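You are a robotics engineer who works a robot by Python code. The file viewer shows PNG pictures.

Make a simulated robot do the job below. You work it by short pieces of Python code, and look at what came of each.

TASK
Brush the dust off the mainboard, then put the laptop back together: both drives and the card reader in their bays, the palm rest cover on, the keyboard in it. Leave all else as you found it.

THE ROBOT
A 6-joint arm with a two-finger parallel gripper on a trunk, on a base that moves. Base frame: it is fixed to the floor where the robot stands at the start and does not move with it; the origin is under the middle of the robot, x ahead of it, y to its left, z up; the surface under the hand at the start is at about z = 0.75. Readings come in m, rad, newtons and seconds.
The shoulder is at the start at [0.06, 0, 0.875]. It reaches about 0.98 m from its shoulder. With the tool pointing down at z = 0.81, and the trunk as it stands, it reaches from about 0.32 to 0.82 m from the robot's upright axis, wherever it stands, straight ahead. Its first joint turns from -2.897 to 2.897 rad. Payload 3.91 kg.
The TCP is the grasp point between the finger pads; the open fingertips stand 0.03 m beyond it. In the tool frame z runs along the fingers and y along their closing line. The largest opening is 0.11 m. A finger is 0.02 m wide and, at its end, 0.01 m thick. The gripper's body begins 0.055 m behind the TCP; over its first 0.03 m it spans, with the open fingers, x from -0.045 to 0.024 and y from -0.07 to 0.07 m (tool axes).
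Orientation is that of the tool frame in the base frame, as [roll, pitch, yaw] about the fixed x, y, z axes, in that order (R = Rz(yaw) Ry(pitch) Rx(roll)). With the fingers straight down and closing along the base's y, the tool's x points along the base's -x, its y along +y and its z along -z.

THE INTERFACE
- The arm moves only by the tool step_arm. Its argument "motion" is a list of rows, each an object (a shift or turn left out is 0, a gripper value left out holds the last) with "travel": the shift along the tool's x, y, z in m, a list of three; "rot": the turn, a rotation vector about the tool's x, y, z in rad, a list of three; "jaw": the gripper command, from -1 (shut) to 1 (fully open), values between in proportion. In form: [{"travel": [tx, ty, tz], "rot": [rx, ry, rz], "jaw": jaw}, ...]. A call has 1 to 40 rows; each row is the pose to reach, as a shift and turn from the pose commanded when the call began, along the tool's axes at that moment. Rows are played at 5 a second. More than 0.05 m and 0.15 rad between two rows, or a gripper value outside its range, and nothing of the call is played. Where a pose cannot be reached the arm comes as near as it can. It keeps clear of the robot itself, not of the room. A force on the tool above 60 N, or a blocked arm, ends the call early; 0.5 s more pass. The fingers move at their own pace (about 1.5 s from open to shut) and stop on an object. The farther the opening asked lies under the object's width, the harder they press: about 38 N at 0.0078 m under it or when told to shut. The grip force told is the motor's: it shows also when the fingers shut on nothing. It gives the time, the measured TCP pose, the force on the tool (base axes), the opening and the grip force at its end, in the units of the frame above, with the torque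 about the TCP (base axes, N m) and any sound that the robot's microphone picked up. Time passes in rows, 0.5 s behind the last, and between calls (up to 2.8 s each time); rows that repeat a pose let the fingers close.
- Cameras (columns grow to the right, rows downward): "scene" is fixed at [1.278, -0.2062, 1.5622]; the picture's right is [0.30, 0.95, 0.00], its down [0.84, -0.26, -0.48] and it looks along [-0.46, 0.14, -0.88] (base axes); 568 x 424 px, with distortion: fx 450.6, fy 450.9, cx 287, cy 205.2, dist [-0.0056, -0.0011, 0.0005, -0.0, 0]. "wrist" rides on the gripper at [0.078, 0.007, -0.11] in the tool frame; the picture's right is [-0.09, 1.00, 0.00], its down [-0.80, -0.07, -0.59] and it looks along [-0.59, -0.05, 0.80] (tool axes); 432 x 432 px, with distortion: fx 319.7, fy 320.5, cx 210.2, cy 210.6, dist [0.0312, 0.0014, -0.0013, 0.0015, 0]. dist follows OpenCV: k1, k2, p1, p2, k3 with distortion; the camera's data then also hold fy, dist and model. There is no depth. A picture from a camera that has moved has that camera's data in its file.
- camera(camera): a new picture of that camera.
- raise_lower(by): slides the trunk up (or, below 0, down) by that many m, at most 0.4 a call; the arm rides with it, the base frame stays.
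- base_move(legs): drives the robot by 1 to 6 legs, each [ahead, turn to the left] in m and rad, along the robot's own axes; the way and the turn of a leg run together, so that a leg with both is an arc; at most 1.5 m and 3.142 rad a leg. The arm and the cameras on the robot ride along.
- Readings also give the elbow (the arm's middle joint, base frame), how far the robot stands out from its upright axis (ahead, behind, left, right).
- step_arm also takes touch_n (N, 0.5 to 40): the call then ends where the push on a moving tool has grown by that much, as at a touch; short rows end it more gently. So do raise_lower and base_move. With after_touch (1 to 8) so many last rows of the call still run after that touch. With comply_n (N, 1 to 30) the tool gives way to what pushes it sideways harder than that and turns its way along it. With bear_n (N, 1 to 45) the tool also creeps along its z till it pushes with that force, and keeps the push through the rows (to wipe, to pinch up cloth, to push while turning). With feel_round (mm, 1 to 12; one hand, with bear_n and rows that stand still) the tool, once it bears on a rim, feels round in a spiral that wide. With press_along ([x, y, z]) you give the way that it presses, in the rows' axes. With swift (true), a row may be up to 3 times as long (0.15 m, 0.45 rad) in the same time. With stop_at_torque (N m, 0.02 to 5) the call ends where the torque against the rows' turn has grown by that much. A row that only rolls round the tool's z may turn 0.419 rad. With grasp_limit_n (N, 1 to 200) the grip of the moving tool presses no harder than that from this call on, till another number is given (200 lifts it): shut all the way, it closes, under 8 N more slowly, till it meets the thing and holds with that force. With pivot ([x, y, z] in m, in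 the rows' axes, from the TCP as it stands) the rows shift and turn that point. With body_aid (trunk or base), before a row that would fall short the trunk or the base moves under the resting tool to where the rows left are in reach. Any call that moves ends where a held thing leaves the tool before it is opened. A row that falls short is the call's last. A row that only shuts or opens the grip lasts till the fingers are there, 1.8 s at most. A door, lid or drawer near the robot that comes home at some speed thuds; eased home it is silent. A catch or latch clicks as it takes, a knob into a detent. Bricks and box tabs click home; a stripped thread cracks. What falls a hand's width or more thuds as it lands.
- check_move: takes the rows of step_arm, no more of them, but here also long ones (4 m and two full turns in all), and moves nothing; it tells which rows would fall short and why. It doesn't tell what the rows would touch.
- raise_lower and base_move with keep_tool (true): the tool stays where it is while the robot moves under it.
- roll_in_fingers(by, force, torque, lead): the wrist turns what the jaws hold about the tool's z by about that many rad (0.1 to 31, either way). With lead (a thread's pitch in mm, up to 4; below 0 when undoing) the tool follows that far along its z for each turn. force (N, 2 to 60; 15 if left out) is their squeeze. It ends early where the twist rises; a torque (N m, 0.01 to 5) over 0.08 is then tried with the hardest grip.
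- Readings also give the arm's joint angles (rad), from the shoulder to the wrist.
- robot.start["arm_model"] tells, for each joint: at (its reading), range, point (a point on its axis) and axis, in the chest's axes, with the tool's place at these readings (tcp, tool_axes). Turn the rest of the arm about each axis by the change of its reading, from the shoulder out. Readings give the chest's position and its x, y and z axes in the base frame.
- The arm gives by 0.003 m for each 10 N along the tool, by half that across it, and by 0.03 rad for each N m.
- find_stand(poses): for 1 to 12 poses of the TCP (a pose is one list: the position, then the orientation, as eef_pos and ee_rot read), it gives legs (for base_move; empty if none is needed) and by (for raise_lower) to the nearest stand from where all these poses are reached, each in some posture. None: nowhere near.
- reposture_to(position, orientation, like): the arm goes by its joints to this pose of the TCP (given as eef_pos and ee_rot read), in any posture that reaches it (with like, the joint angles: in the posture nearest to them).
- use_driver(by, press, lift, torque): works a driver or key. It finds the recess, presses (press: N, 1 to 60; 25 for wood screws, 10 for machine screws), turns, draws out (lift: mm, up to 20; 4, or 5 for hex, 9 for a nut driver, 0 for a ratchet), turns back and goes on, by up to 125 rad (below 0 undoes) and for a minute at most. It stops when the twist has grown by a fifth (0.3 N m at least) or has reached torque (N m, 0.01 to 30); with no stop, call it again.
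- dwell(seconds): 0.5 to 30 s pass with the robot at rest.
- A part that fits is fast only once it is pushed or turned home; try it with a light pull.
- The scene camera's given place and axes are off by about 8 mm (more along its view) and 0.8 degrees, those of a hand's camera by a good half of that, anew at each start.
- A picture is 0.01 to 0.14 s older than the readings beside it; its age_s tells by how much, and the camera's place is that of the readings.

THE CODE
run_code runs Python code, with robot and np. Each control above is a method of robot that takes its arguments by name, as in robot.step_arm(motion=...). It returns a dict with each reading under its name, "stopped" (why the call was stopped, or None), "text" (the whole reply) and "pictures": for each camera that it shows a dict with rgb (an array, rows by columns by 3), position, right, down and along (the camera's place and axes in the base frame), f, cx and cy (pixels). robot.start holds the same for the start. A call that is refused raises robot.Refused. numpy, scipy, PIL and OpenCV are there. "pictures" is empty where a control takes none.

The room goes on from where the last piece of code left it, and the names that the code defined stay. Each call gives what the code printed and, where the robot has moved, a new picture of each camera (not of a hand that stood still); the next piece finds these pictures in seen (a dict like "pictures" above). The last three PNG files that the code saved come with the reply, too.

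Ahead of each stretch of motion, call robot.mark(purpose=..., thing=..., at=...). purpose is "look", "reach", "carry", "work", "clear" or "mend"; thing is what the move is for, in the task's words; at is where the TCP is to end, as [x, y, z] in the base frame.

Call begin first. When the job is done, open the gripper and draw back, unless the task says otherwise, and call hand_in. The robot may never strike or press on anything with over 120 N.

Request:
begin()

```text
The code runs in /workdir/runs/start0.
t: 0.0
eef_pos: [0.4883, -0.1533, 0.9013]
ee_rot: [3.141, 0.0, 3.141]
wrist_force: [1.2, 0.1, -0.2]
ft_torque: [-0.01, 0.02, -0.03]
finger_gap: 0.1101
grip_force: 0.2
joint angles: [0.344, 0.199, 0.0, 1.901, 0.0, 1.042, -0.344]
elbow: [0.1684, -0.0381, 1.2586]
trunk travel left (down, up): [-0.3, 0.31]
robot x, y, heading: [-0.0013, 0.0027, 0.0]
stands out: [0.542, 0.26, 0.263, 0.263]
chest position: [0.0004, 0.0005, 0.8748]
chest axes: [[1.0, 0.0, -0.0001], [0.0, 1.0, 0.0], [0.0001, 0.0, 1.0]]
at 0 s; pictures: scene, wrist
```

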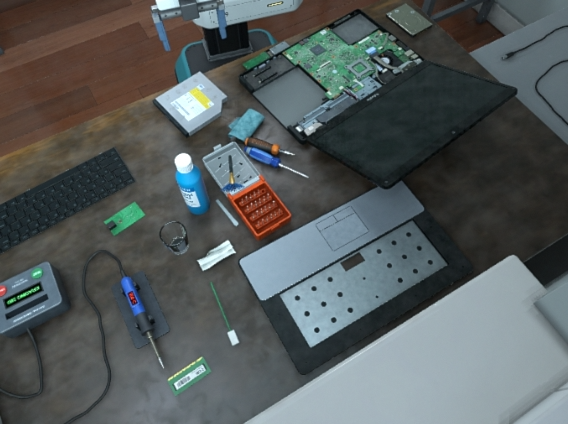

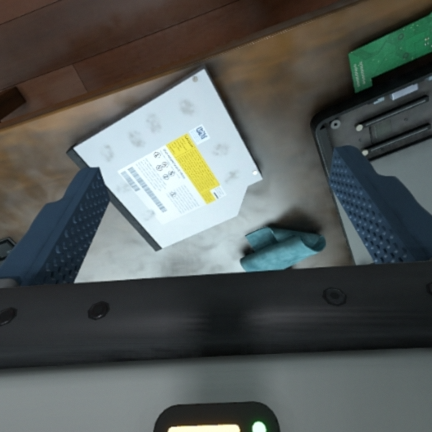

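```python
import cv2, os
from PIL import Image
print(robot.start.keys())
for k,v in robot.start.items():
    if k not in('pictures','text'): print(k,v)
for c,p in robot.start['pictures'].items():
    print(c,{k:v for k,v in p.items() if k!='rgb'})
print(dir(robot))
im=robot.start['pictures']['scene']['rgb']
Image.fromarray(im).resize((568*3,424*3),Image.LANCZOS).save('s0.png')
Image.fromarray(robot.start['pictures']['wrist']['rgb']).resize((432*3,432*3),Image.LANCZOS).save('w0.png')
```

```text
dict_keys(['stopped', 'text', 't', 'eef_pos', 'ee_rot', 'wrist_force', 'ft_torque', 'finger_gap', 'grip_force', 'joint angles', 'elbow', 'trunk travel left (down, up)', 'robot x, y, heading', 'stands out', 'chest position', 'chest axes', 'pictures', 'arm_model'])
stopped None
t 0.0
eef_pos [0.4883, -0.1533, 0.9013]
ee_rot [3.141, 0.0, 3.141]
wrist_force [1.2, 0.1, -0.2]
ft_torque [-0.01, 0.02, -0.03]
finger_gap 0.1101
grip_force 0.2
joint angles [0.344, 0.199, 0.0, 1.901, 0.0, 1.042, -0.344]
elbow [0.1684, -0.0381, 1.2586]
trunk travel left (down, up) [-0.3, 0.31]
robot x, y, heading [-0.0013, 0.0027, 0.0]
stands out [0.542, 0.26, 0.263, 0.263]
chest position [0.0004, 0.0005, 0.8748]
chest axes [[1.0, 0.0, -0.0001], [0.0, 1.0, 0.0], [0.0001, 0.0, 1.0]]
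arm_model {'at': [0.34435, 0.19949, 0.0, 1.89997, 0.0, 1.04214, -0.34418], 'range': [[-2.86234, 2.86234], [-1.46608, 2.05949], [0.0, 0.0], [0.03491, 2.56563], [-2.86234, 2.86234], [-2.00713, 2.00713], [-3.00197, 3.00197]], 'point': [[0.0599, 0.0, -0.1598], [0.0599, 0.0, 0.0002], [0.0823, -0.008, 0.1178], [0.1694, -0.0393, 0.3848], [0.2835, -0.0802, 0.3577], [0.4881, -0.1535, 0.2308], [0.4881, -0.1535, 0.1608]], 'axis': [[0.0001, 0.0, -1.0], [0.3375, 0.9413, 0.0], [0.0, 0.0, 0.0], [0.3375, 0.9413, 0.0], [0.8129, -0.2914, -0.5043], [0.3375, 0.9413, 0.0], [0.0001, 0.0, -1.0]], 'slides': [False, False, False, False, False, False, False], 'tcp': [0.4881, -0.1535, 0.0258], 'tool_axes': [[-1.0, 0.0, -0.0001], [0.0, 1.0, 0.0], [0.0001, 0.0, -1.0]]}
scene {'position': array([ 1.278 , -0.2062,  1.5622]), 'right': array([0.3004, 0.9538, 0.    ]), 'down': array([ 0.838 , -0.264 , -0.4776]), 'along': array([-0.4555,  0.1435, -0.8786]), 'f': 450.6, 'cx': 287.0, 'cy': 205.2, 'fy': 450.9, 'dist': array([-0.0056, -0.0011,  0.0005, -0.    ,  0.    ]), 'model': 'radial', 'age_s': 0.05}
wrist {'position': array([ 0.4112, -0.1468,  1.0102]), 'right': array([0.0887, 0.996 , 0.0025]), 'down': array([ 0.8005, -0.0727,  0.595 ]), 'along': array([ 0.5929, -0.0508, -0.8037]), 'f': 319.7, 'cx': 210.2, 'cy': 210.6, 'fy': 320.5, 'dist': array([ 0.0312,  0.0014, -0.0013,  0.0015,  0.    ]), 'model': 'radial', 'age_s': 0.05}
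['Refused', '__class__', '__delattr__', '__dict__', '__dir__', '__doc__', '__eq__', '__firstlineno__', '__format__', '__ge__', '__getattr__', '__getattribute__', '__getstate__', '__gt__', '__hash__', '__init__', '__init_subclass__', '__le__', '__lt__', '__module__', '__ne__', '__new__', '__reduce__', '__reduce_ex__', '__repr__', '__setattr__', '__sizeof__', '__static_attributes__', '__str__', '__subclasshook__', '__weakref__', '_answer', '_n', 'start']
at 0 s; pictures: s0.png, w0.png
```

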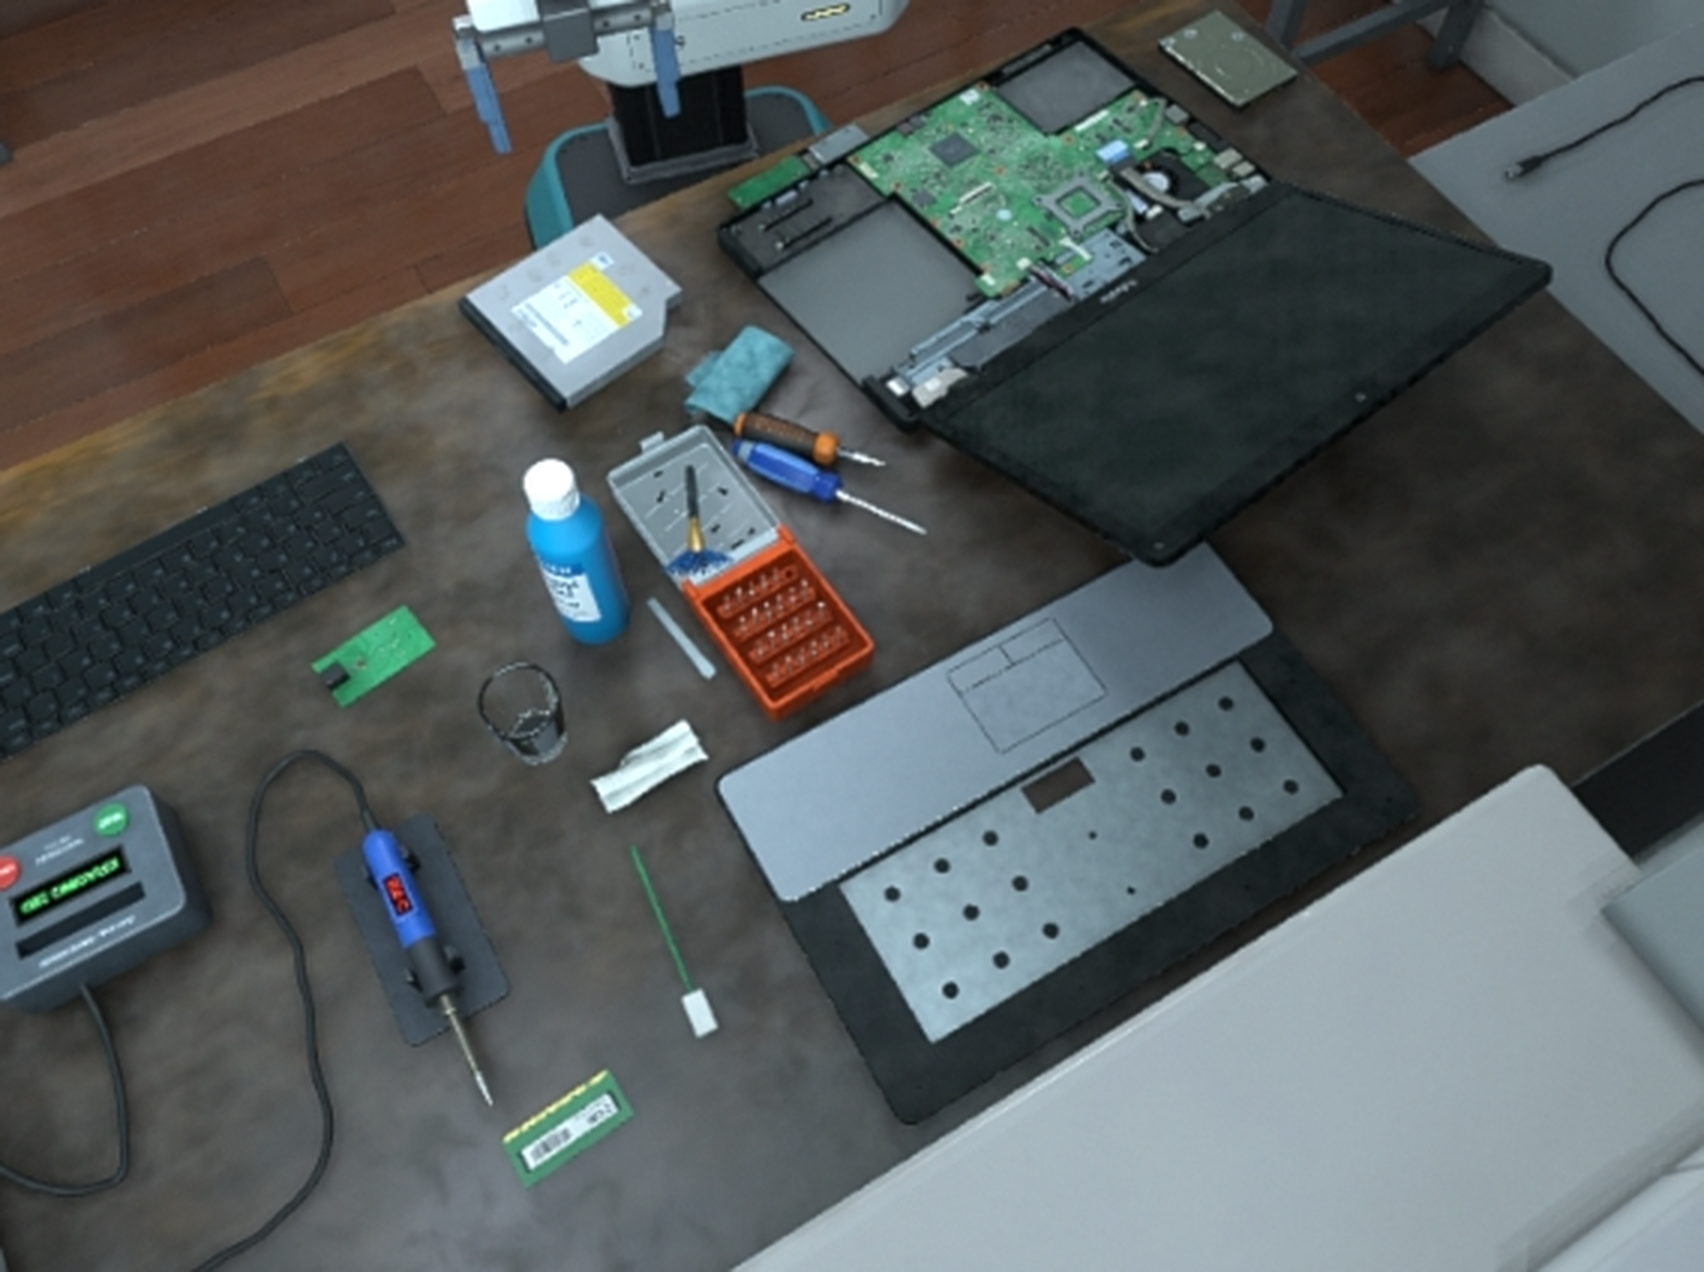

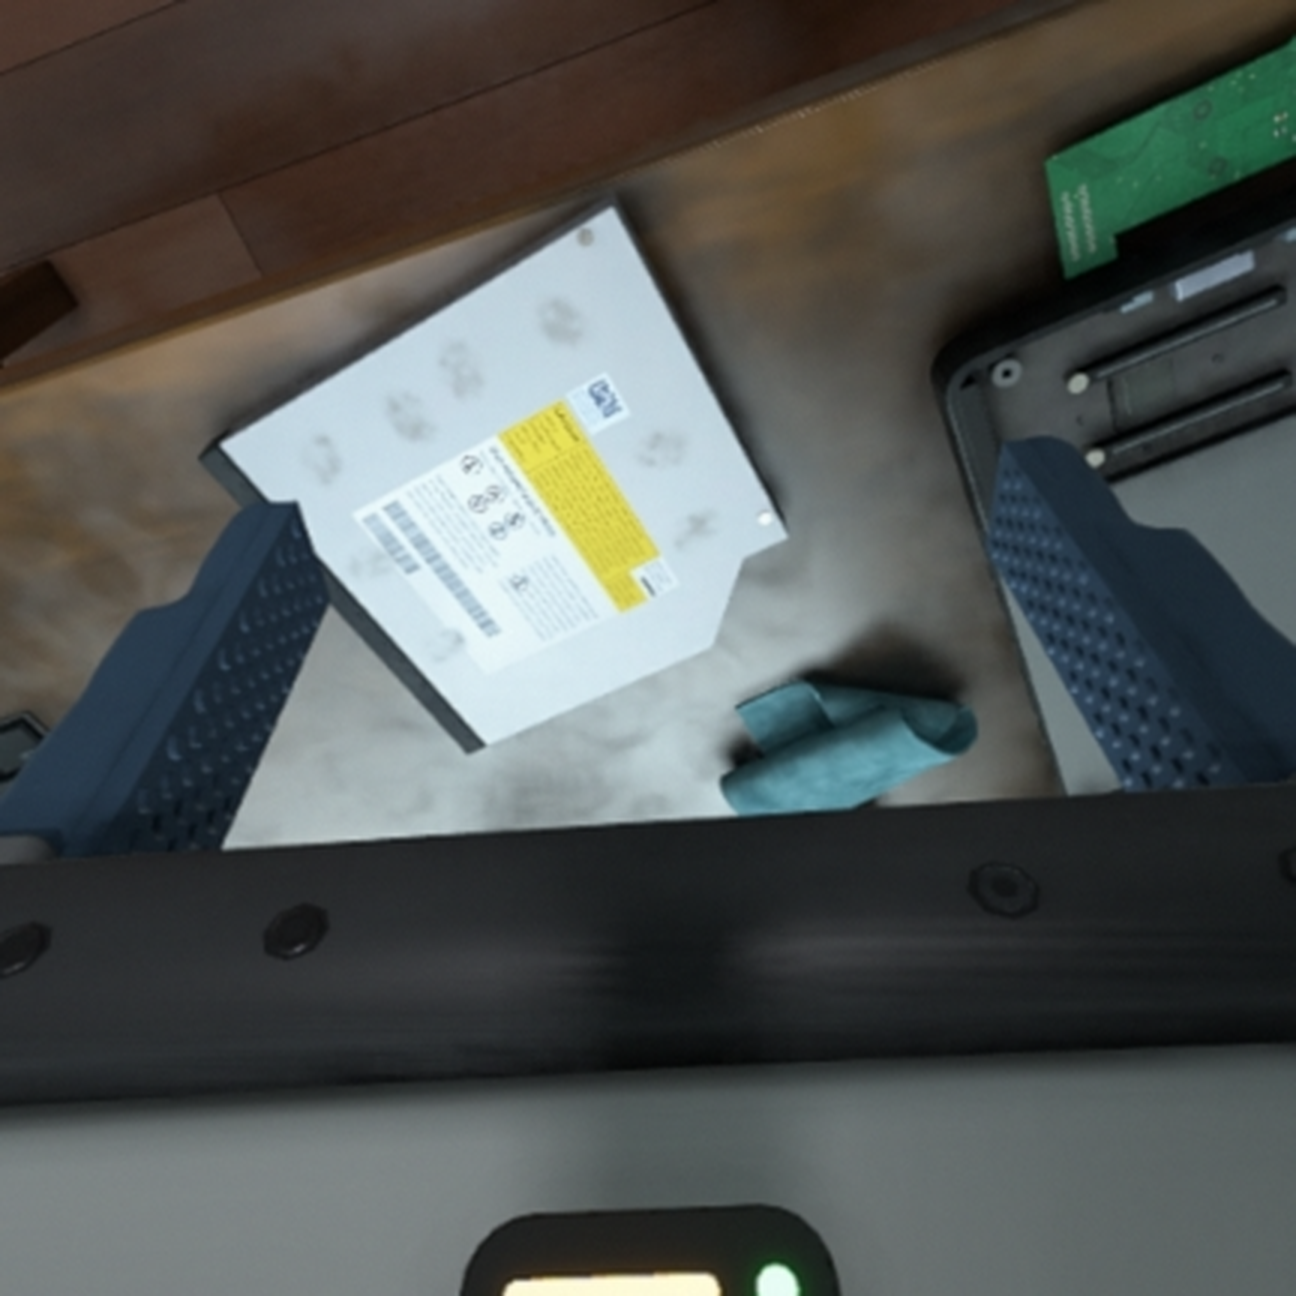

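```python
from scipy.spatial.transform import Rotation as Rot
from PIL import ImageDraw
def Kof(p): return np.array([[p['f'],0,p['cx']],[0,p.get('fy',p['f']),p['cy']],[0,0,1]],float)
def Rc(p):
    R=np.array([p['right'],p['down'],p['along']],float)
    u,s,vt=np.linalg.svd(R); return u@vt
def proj(p,X):
    X=np.asarray(X,float); sh=X.shape[:-1]
    c=(X.reshape(-1,3)-np.asarray(p['position']))@Rc(p).T
    z=np.maximum(c[:,2],1e-4)
    x=c[:,0]/z;y=c[:,1]/z
    k1,k2,p1,p2,k3=p['dist'];r2=x*x+y*y
    f=1+k1*r2+k2*r2**2+k3*r2**3
    xd=x*f+2*p1*x*y+p2*(r2+2*x*x);yd=y*f+p1*(r2+2*y*y)+2*p2*x*y
    o=np.stack([p['f']*xd+p['cx'],p['fy']*yd+p['cy']],-1)
    o[(r2>2.5)]=-1e4
    return o.reshape(sh+(2,))
def ray(p,uv):
    n=cv2.undistortPoints(np.array(uv,float).reshape(-1,1,2),Kof(p),np.array(p['dist'],float)).reshape(-1,2)
    d=np.c_[n,np.ones(len(n))]@Rc(p)
    return d/np.linalg.norm(d,axis=1,keepdims=True)
def unp(p,uv,z):
    d=ray(p,uv);o=np.asarray(p['position'])
    r=o+d*((z-o[2])/d[:,2])[:,None]
    return r if len(r)>1 else r[0]
def tri(obs):
    A=np.zeros((3,3));b=np.zeros(3)
    for p,uv in obs:
        d=ray(p,uv)[0];M=np.eye(3)-np.outer(d,d);A+=M;b+=M@np.asarray(p['position'])
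    X=np.linalg.solve(A,b)
    return X,[np.round(proj(p,X)-np.array(uv),1) for p,uv in obs]
def ortho(p,x0,x1,y0,y1,z,res=0.001,grid=0.05,name=None,gamma=1.0):
    # picture: rows = +x downward (as seen from the scene camera), cols = +y
    xs=np.arange(x0,x1,res);ys=np.arange(y0,y1,res)
    Y,X=np.meshgrid(ys,xs)
    uv=proj(p,np.stack([X,Y,np.full_like(X,z)],-1)).astype(np.float32)
    im=cv2.remap(p['rgb'],uv[...,0],uv[...,1],cv2.INTER_CUBIC)
    if gamma!=1: im=(255*(im/255.)**gamma).astype(np.uint8)
    I=Image.fromarray(im);D=ImageDraw.Draw(I,'RGBA')
    if grid:
        for x in np.arange(np.ceil(x0/grid)*grid,x1,grid):
            r=(x-x0)/res;D.line([(0,r),(len(ys),r)],fill=(255,255,0,70));D.text((2,r),'%.3f'%x,fill=(255,255,0,255))
        for y in np.arange(np.ceil(y0/grid)*grid,y1,grid):
            c=(y-y0)/res;D.line([(c,0),(c,len(xs))],fill=(255,255,0,70));D.text((c+2,2),'%.3f'%y,fill=(255,255,0,255))
    if name:I.save(name)
    return I
def crop(p,u0,u1,v0,v1,s,name,gamma=1.0,grid=10):
    im=p['rgb'][v0:v1,u0:u1]
    if gamma!=1: im=(255*(im/255.)**gamma).astype(np.uint8)
    I=Image.fromarray(im).resize(((u1-u0)*s,(v1-v0)*s),Image.BICUBIC);D=ImageDraw.Draw(I,'RGBA')
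    if grid:
        for u in range(-(-u0//grid)*grid,u1,grid):
            c=(u-u0+.5)*s;D.line([(c,0),(c,8)],fill=(255,255,0,255));D.text((c+2,8),str(u),fill=(255,255,0,255))
        for v in range(-(-v0//grid)*grid,v1,grid):
            r=(v-v0+.5)*s;D.line([(0,r),(8,r)],fill=(255,255,0,255));D.text((10,r-5),str(v),fill=(255,255,0,255))
    I.save(name);return I
S0=robot.start['pictures']['scene'];W0=robot.start['pictures']['wrist']
# average several scene shots to cut the grain
ims=[robot.camera(camera='scene')['pictures']['scene']['rgb'].astype(float) for i in range(6)]
print(np.std(ims,0).mean())
S0=dict(S0);S0['rgb']=np.clip(np.mean(ims,0),0,255).astype(np.uint8)
ortho(S0,0.25,1.25,-0.75,0.65,0.75,name='o0.png',gamma=0.75)
crop(S0,225,445,0,160,7,'c0.png',gamma=0.7)
crop(S0,170,320,100,250,8,'c1.png',gamma=0.8)
```

```text
0.6729774920969424
at 0 s; pictures: o0.png, c0.png, c1.png
```

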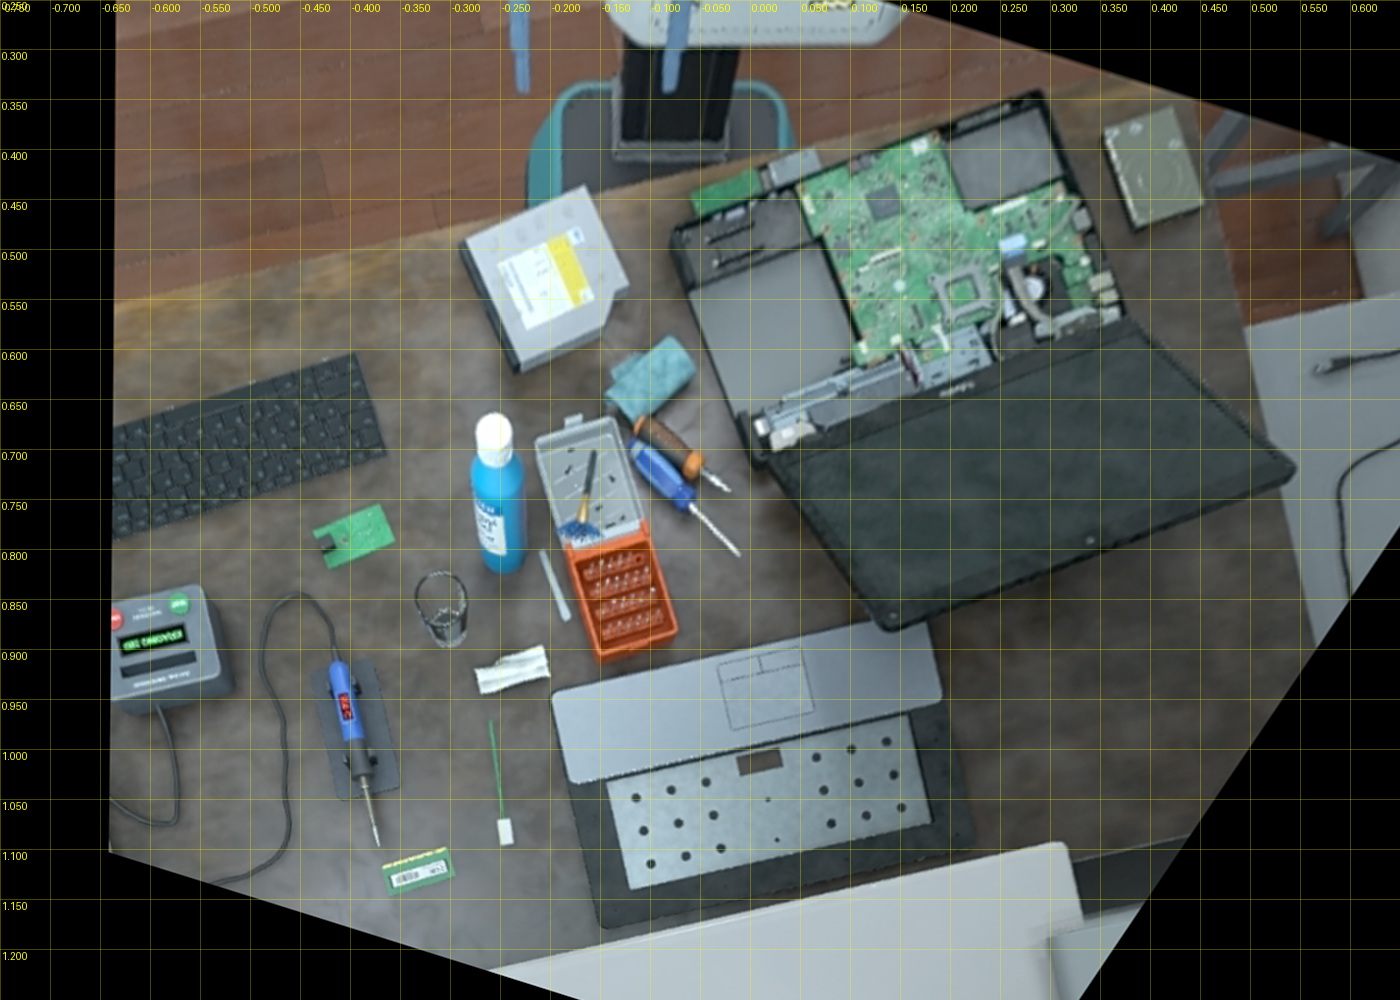

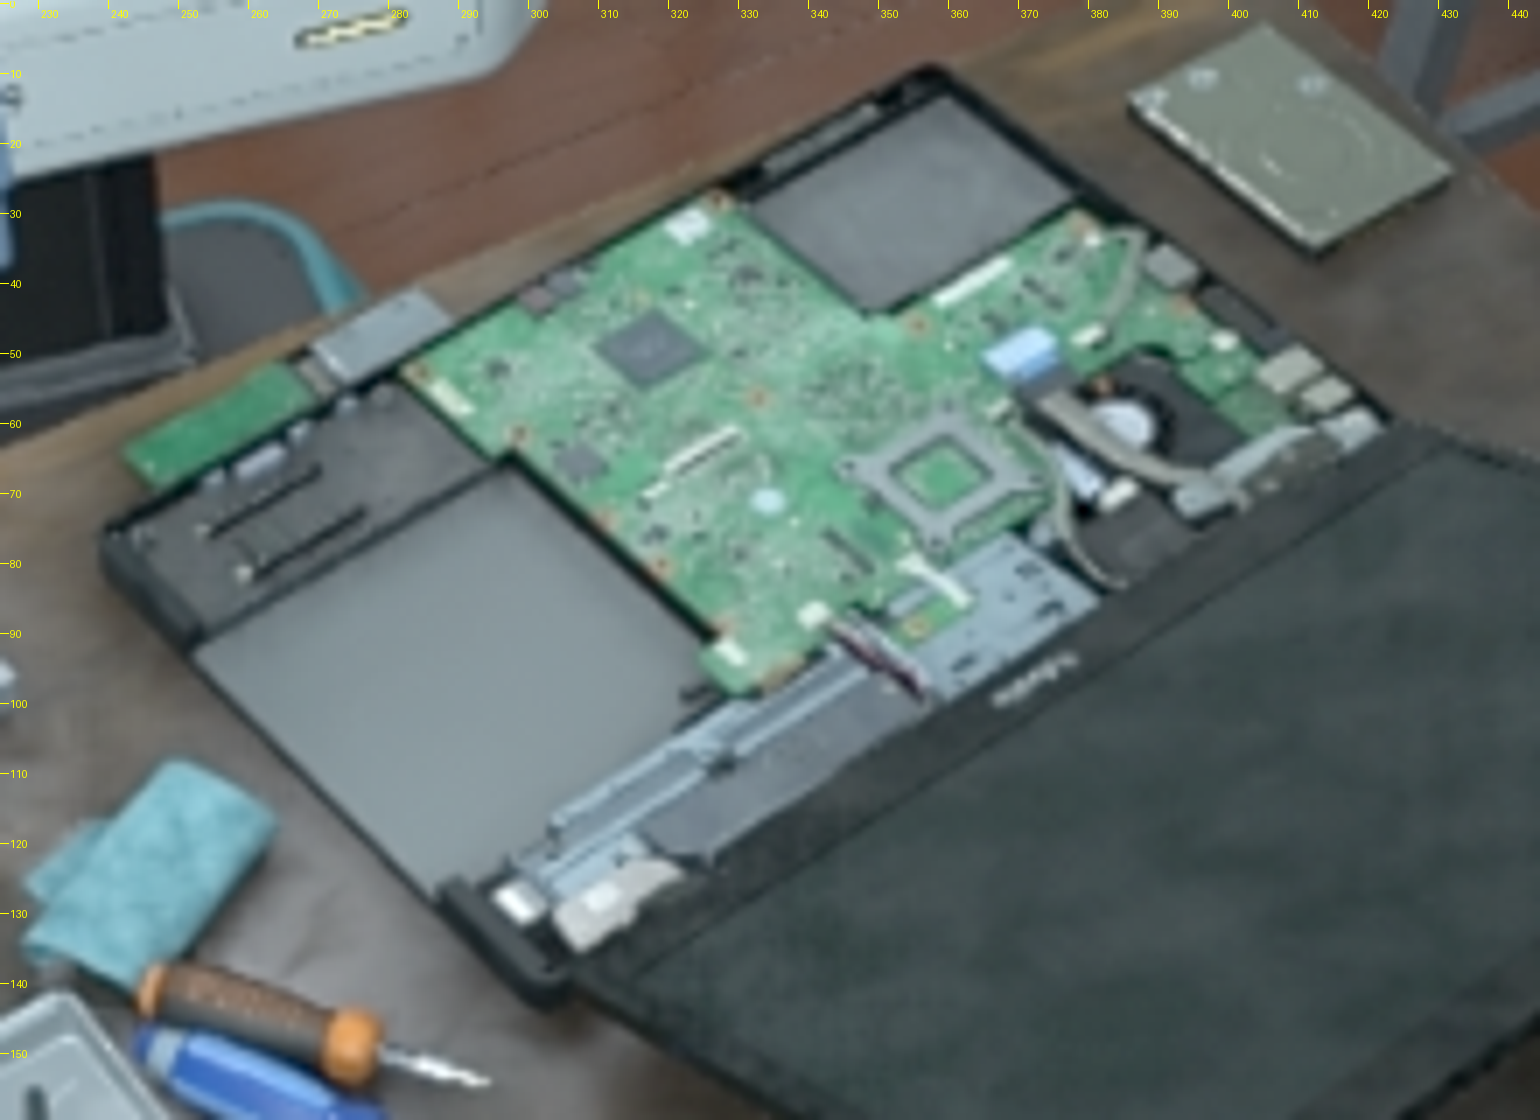

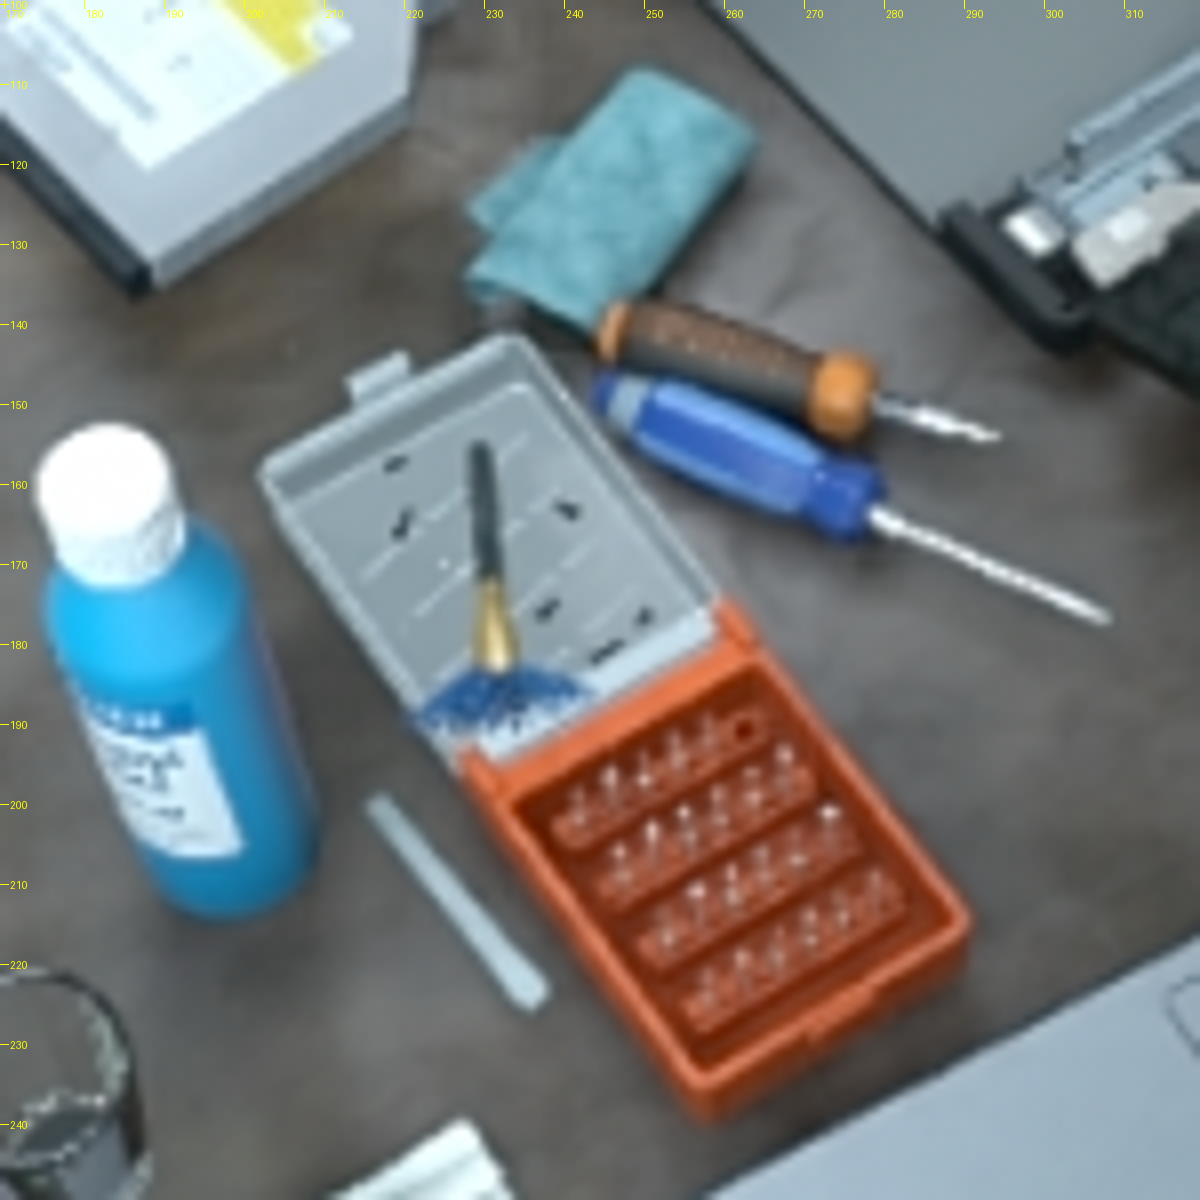

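```python
crop(S0,145,275,55,145,10,'c0.png',gamma=0.9)
ortho(W0,0.38,0.68,-0.33,0.05,0.763,res=0.0003,grid=0.02,name='o1.png')
ortho(S0,0.38,0.68,-0.33,0.05,0.763,res=0.0003,grid=0.02,name='o2.png')
pairs={'A':((199.3,71.3),(204.3,67.5)),'B':((227,95.5),(262.3,179)),'C':((155,99),(73,147)),'D':((188.5,131.5),(161.5,248)),'E':((221,111),(238.3,215))}
for k,(a,b) in pairs.items(): print(k,tri([(S0,a),(W0,b)]))
```

```text
A (array([ 0.46293756, -0.16128172,  0.7750334 ]), [array([ 2.7, -0.4]), array([-9.2,  0.3])])
B (array([ 0.55512233, -0.11872673,  0.77513848]), [array([ 1.7, -0.6]), array([-5. ,  0.2])])
C (array([ 0.51445336, -0.27580372,  0.76864265]), [array([3.4, 0.7]), array([-10.1,  -0.2])])
D (array([ 0.62954529, -0.2217141 ,  0.77168077]), [array([ 2.9, -0.1]), array([-6.3,  0.4])])
E (array([ 0.5936303 , -0.14130452,  0.77254458]), [array([ 2.2, -0.6]), array([-5.6,  0.1])])
at 0 s; pictures: c0.png, o1.png, o2.png
```

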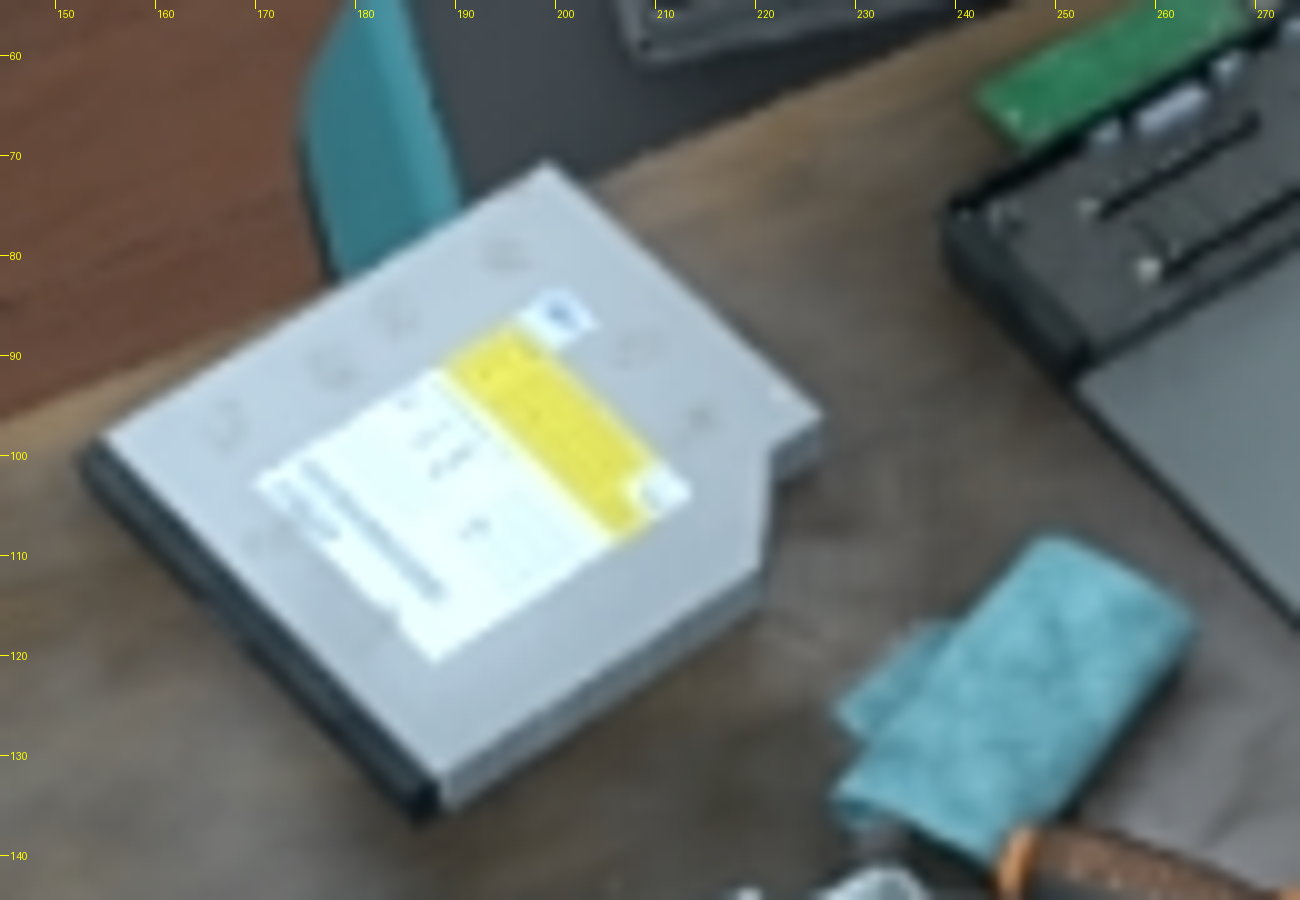

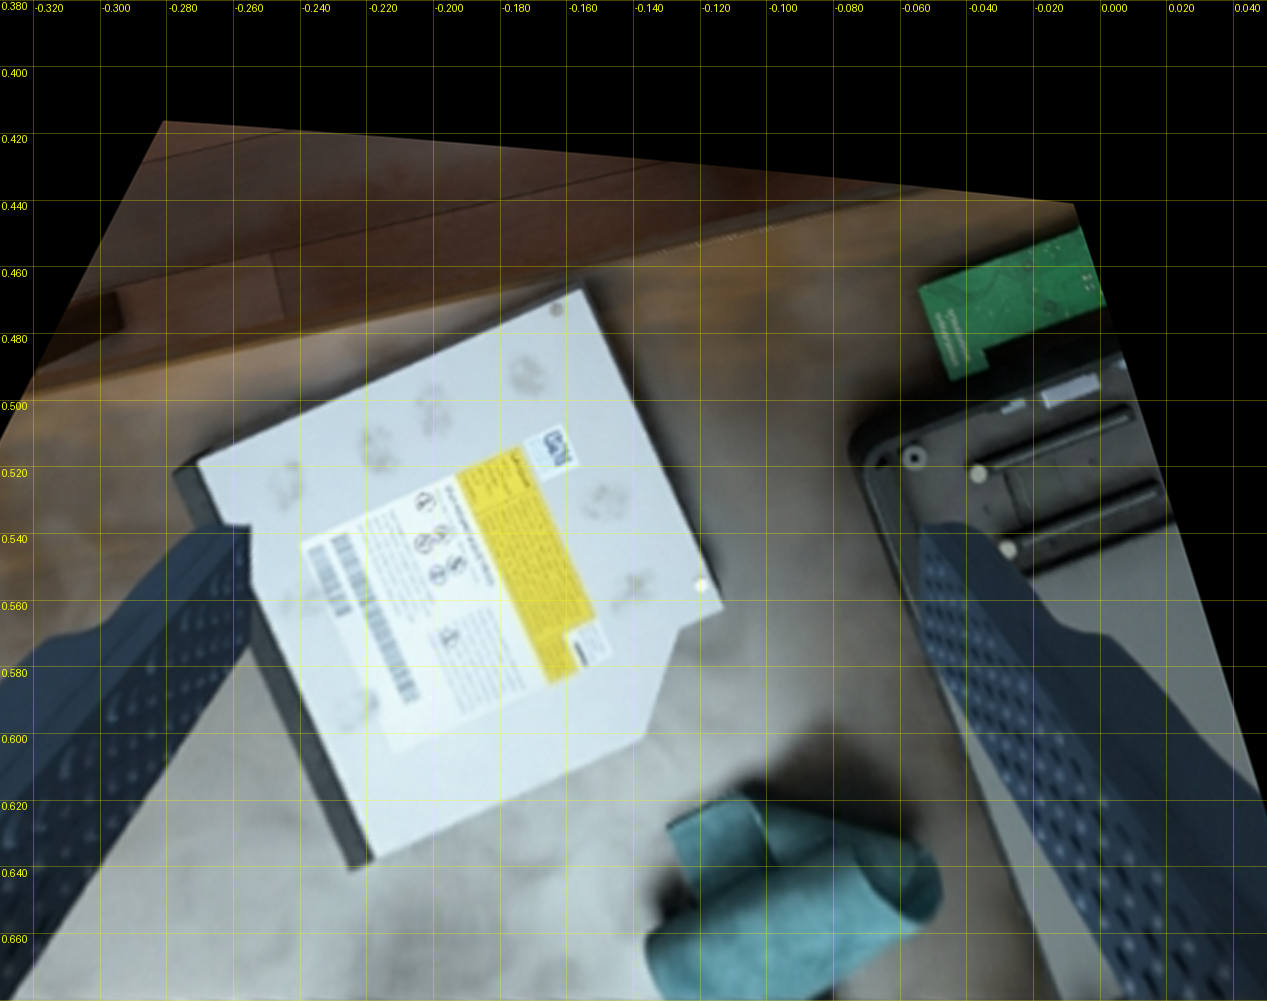

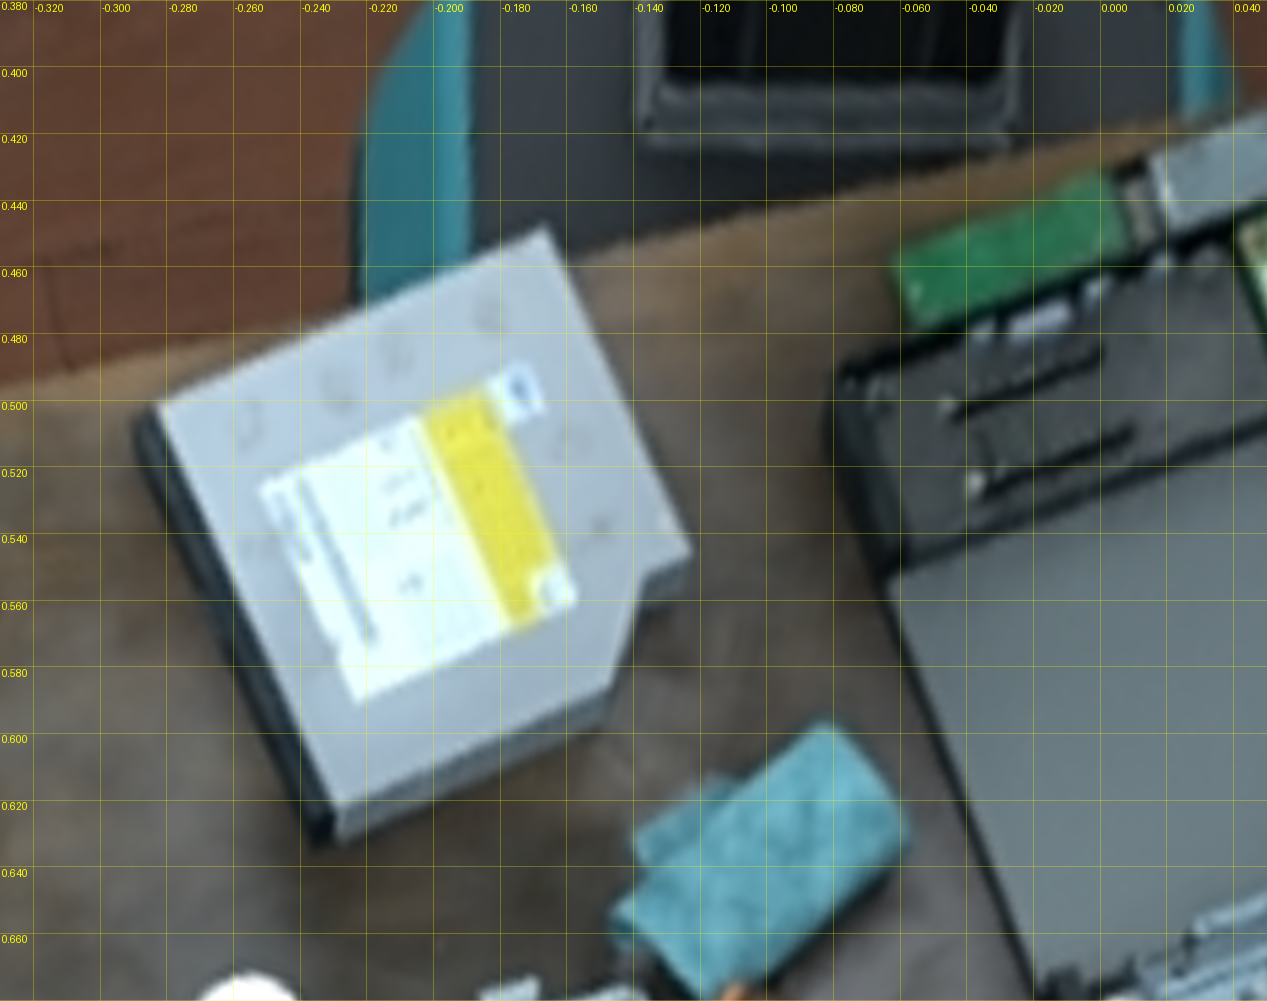

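```python
import pickle
from scipy.spatial.transform import Slerp
def Rof(r): return Rot.from_euler('xyz',r['ee_rot']).as_matrix()
R0=np.diag([-1.,1,-1])
def Rz(d): return Rot.from_euler('z',d,degrees=True).as_matrix()
def Ry(d): return Rot.from_euler('y',d,degrees=True).as_matrix()
def Rx(d): return Rot.from_euler('x',d,degrees=True).as_matrix()
def ori(yaw=0,tilt=0,side=0):
    # yaw about vertical (deg); tilt>0: fingers point away from the camera side (forward at yaw 0)
    return Rz(yaw)@Ry(-tilt)@Rx(side)@R0
def J(gap): return float(np.clip(gap/0.055-1,-1,1))
st={'p':np.array(robot.start['eef_pos']),'R':R0.copy(),'last':robot.start,'jaw':1.0}
shots=[]
def keep(r,tag=''):
    for c,p in r.get('pictures',{}).items():
        q=dict(p);q['cam']=c;q['tp']=np.array(st['last']['eef_pos']);q['tR']=Rof(st['last']);q['gap']=st['last']['finger_gap'];q['tag']=tag
        shots.append(q)
def snap(c='wrist',tag='',n=1):
    rs=[robot.camera(camera=c) for i in range(n)]
    r=rs[0]
    if n>1: r['pictures'][c]['rgb']=np.clip(np.mean([x['pictures'][c]['rgb'].astype(float) for x in rs],0)+.5,0,255).astype(np.uint8)
    keep({'pictures':{c:r['pictures'][c]}},tag);return shots[-1]
def rep(r):
    print('t',r['t'],'pos',r['eef_pos'],'rot',r['ee_rot'],'F',r['wrist_force'],'T',r['ft_torque'],'gap',r['finger_gap'],'grip',r['grip_force'],'stop',r['stopped'])
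    ex=[l for l in r['text'].split('\n') if not any(l.startswith(k) for k in ['t:','eef_pos','ee_rot','wrist_force','ft_torque','finger_gap','grip_force','joint angles','elbow','trunk travel','robot x','stands out','chest','at '])]
    if ex: print('   ',ex)
def resync(r):
    st['p']=np.array(r['eef_pos']);st['R']=Rof(r);st['last']=r
def rows_of(poses):
    out=[]
    for p,R,j in poses:
        d={'travel':(st['R'].T@(np.array(p)-st['p'])).tolist(),'rot':Rot.from_matrix(st['R'].T@R).as_rotvec().tolist()}
        if j is not None: d['jaw']=float(j)
        out.append(d)
    return out
def play(poses,quiet=False,**kw):
    r=None
    for i in range(0,len(poses),40):
        ch=poses[i:i+40]
        r=robot.step_arm(motion=rows_of(ch),**kw)
        st['last']=r
        if ch[-1][2] is not None: st['jaw']=ch[-1][2]
        if r['stopped'] or any(k in kw for k in('bear_n','comply_n')):
            resync(r)
            if r['stopped']: break
        else:
            st['p']=np.array(ch[-1][0],float);st['R']=ch[-1][1].copy()
            e=np.linalg.norm(st['p']-r['eef_pos'])
            if e>0.004: print('!! off by',e)
    if not quiet: rep(r)
    return r
def plan(wps,v=0.16,w=0.55,blend=0.03,jaw=None,p0=None,R0_=None,ease=True):
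    """smooth path through (p,R) waypoints, corners rounded; returns poses at 5 Hz"""
    P=[np.array(st['p'] if p0 is None else p0,float)];Rs=[st['R'] if R0_ is None else R0_]
    for x in wps:
        P.append(np.array(x[0],float));Rs.append(Rs[-1] if x[1] is None else x[1])
    T=[0]
    for i in range(1,len(P)):
        vv=wps[i-1][2] if len(wps[i-1])>2 else v
        a=np.linalg.norm(Rot.from_matrix(Rs[i-1].T@Rs[i]).as_rotvec())
        T.append(T[-1]+max(np.linalg.norm(P[i]-P[i-1])/vv,a/w,1e-3))
    T=np.array(T);sl=Slerp(T,Rot.from_matrix(np.array(Rs)));P=np.array(P)
    h=0.2 if ease else 0.0   # moving-average half width: eases the ends and rounds the corners
    n=int(np.ceil((T[-1]+2*h)/0.2-1e-6));out=[]
    for k in range(1,n+1):
        t=-h+(T[-1]+2*h)*k/n
        ts=np.clip(t+np.linspace(-h,h,9),0,T[-1])
        p=np.array([np.interp(ts,T,P[:,i]).mean() for i in range(3)])
        out.append((p,sl(ts).mean().as_matrix(),jaw))
    out[-1]=(P[-1],Rs[-1],jaw)
    return out
def go(wps,v=0.16,w=0.55,jaw=None,ease=True,quiet=False,**kw):
    return play(plan(wps,v,w,jaw=jaw,ease=ease),quiet=quiet,**kw)
def grip(j,**kw): return play([(st['p'],st['R'],j)],**kw)
def chk(wps):
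    r=robot.check_move(motion=rows_of([(w[0],w[1],None) for w in wps]));print(r['text']);return r
keep(robot.start,'start')
robot.mark(purpose='reach',thing='brush',at=[0.725,-0.15,0.785])
r=go([([0.60,-0.14,0.895],ori(-4))],jaw=J(0.075))
print(r['pictures'].keys())
a=snap(n=3)
r=go([([0.70,-0.14,0.87],ori(-8))],jaw=J(0.05))
b=snap(n=3);s=snap('scene',n=3)
Image.fromarray(np.hstack([a['rgb'],b['rgb']])).resize((1728,864),Image.BICUBIC).save('w.png')
```

```text
t 1.8 pos [0.5991, -0.1404, 0.8956] rot [-3.138, -0.002, 3.069] F [0.2, -1.0, -0.4] T [0.03, 0.0, -0.01] gap 0.0753 grip 0.1 stop None
    ["joints allow a turn about the tool's z of: [3.142, -2.793]"]
dict_keys([])
t 3.4 pos [0.7001, -0.1415, 0.8684] rot [-3.138, -0.001, 2.999] F [-0.5, -0.6, -0.2] T [-0.04, 0.0, 0.0] gap 0.0497 grip 0.1 stop None
    ["joints allow a turn about the tool's z of: [2.967, -2.793]"]
at 3 s; pictures: scene, wrist, w.png
```

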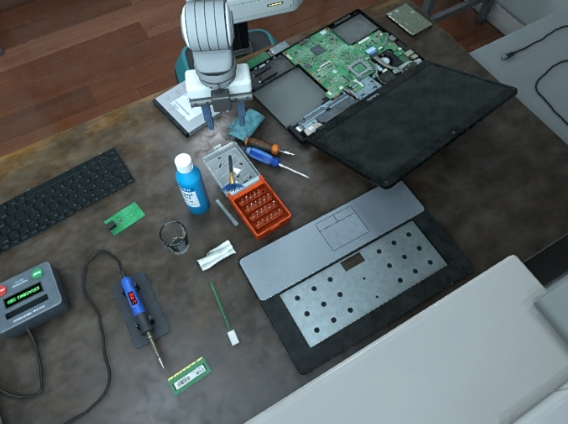

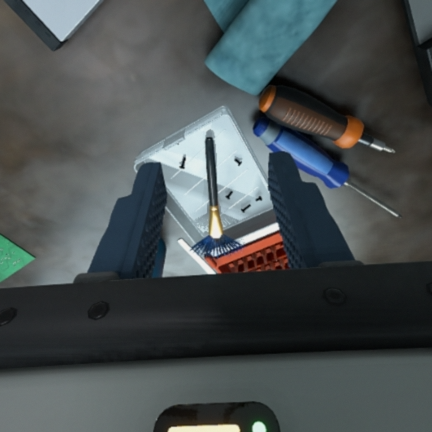

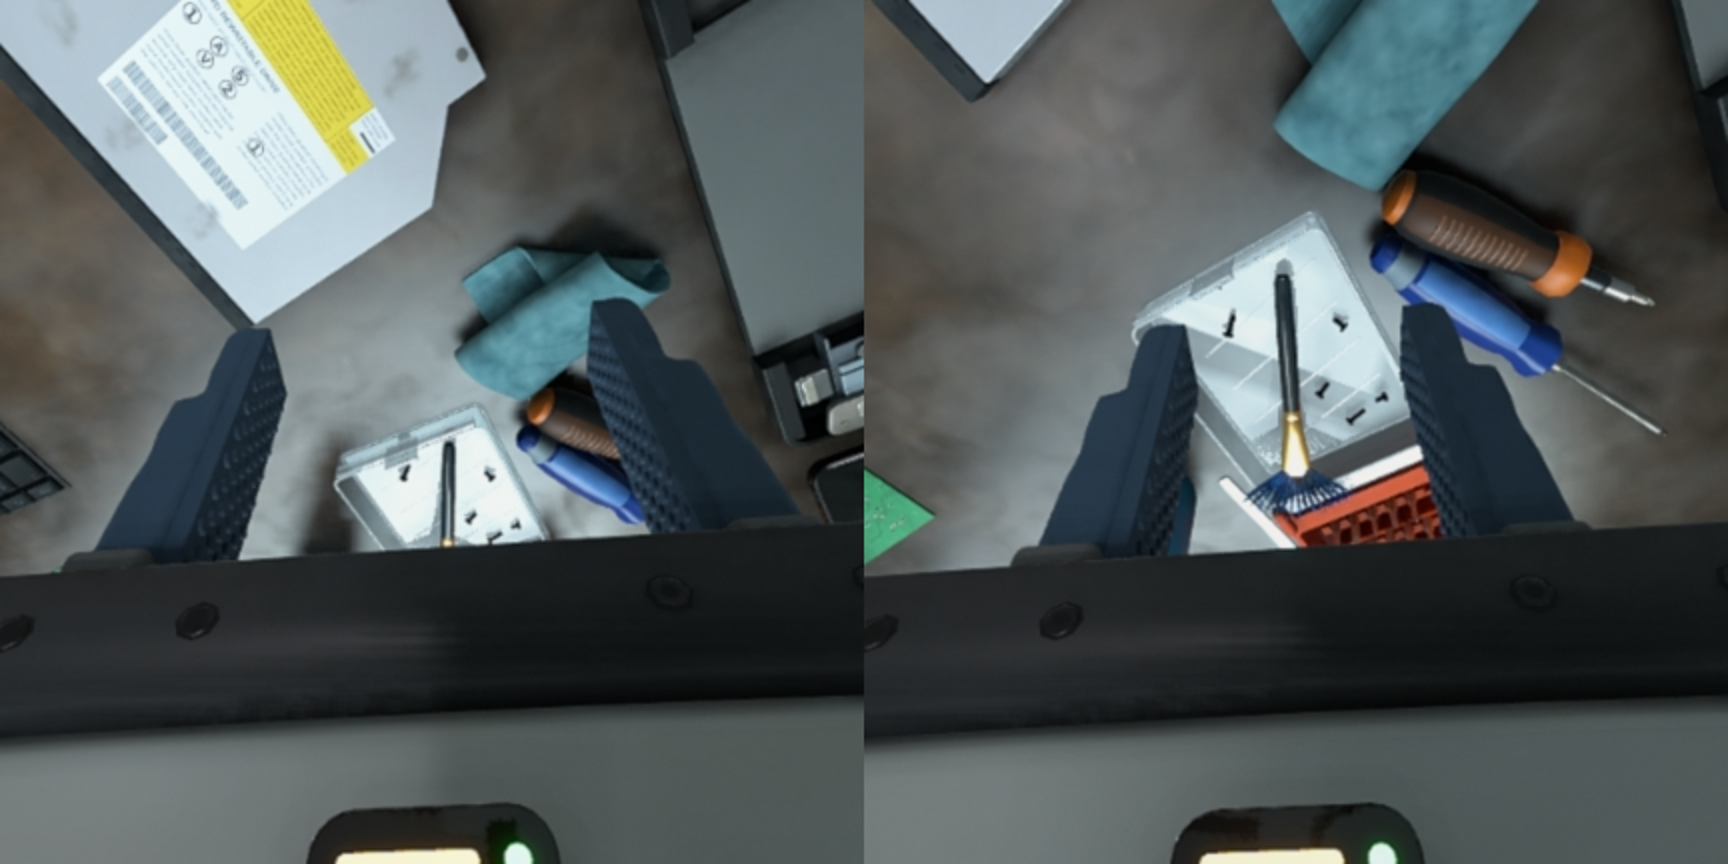

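```python
for q in shots:
    if q['cam']=='wrist':
        print(q['tag'],q['gap'],'mount',np.round(q['tR'].T@(q['position']-q['tp']),4),np.round(Rc(q)@q['tR'],4).tolist())
        for sgn in(-1,1):
            print('  ',[np.round(proj(q,q['tp']+q['tR']@np.array([x,sgn*(q['gap']/2+d),0.03])),1).tolist() for x,d in[(0.01,0),(0.01,0.01),(-0.01,0)]])
crop(b,120,310,90,280,7,'c0.png',gamma=0.7)
crop(s,180,260,70,200,10,'c1.png',gamma=0.8)
crop(a,100,350,110,280,6,'c2.png',gamma=0.7)
```

```text
start 0.1101 mount [ 0.0771  0.0065 -0.1089] [[-0.0881, 0.9961, -0.0019], [-0.8005, -0.0719, -0.5951], [-0.5929, -0.0509, 0.8037]]
   [[94.6, 159.5], [74.2, 161.1], [106.4, 194.1]]
   [[327.0, 140.2], [349.3, 138.3], [321.7, 177.6]]
 0.0753 mount [ 0.0778  0.0052 -0.1082] [[-0.0877, 0.9961, 0.0001], [-0.8004, -0.0704, -0.5953], [-0.593, -0.0522, 0.8035]]
   [[133.6, 158.3], [113.0, 159.9], [142.5, 193.2]]
   [[292.5, 145.4], [314.4, 143.5], [289.8, 182.2]]
 0.0497 mount [ 0.0779  0.0059 -0.1103] [[-0.0885, 0.9961, -0.0023], [-0.8005, -0.0725, -0.5949], [-0.5927, -0.0508, 0.8038]]
   [[158.5, 154.7], [138.1, 156.3], [165.7, 189.6]]
   [[262.0, 146.1], [283.3, 144.2], [261.6, 182.2]]
at 3 s; pictures: c0.png, c1.png, c2.png
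```

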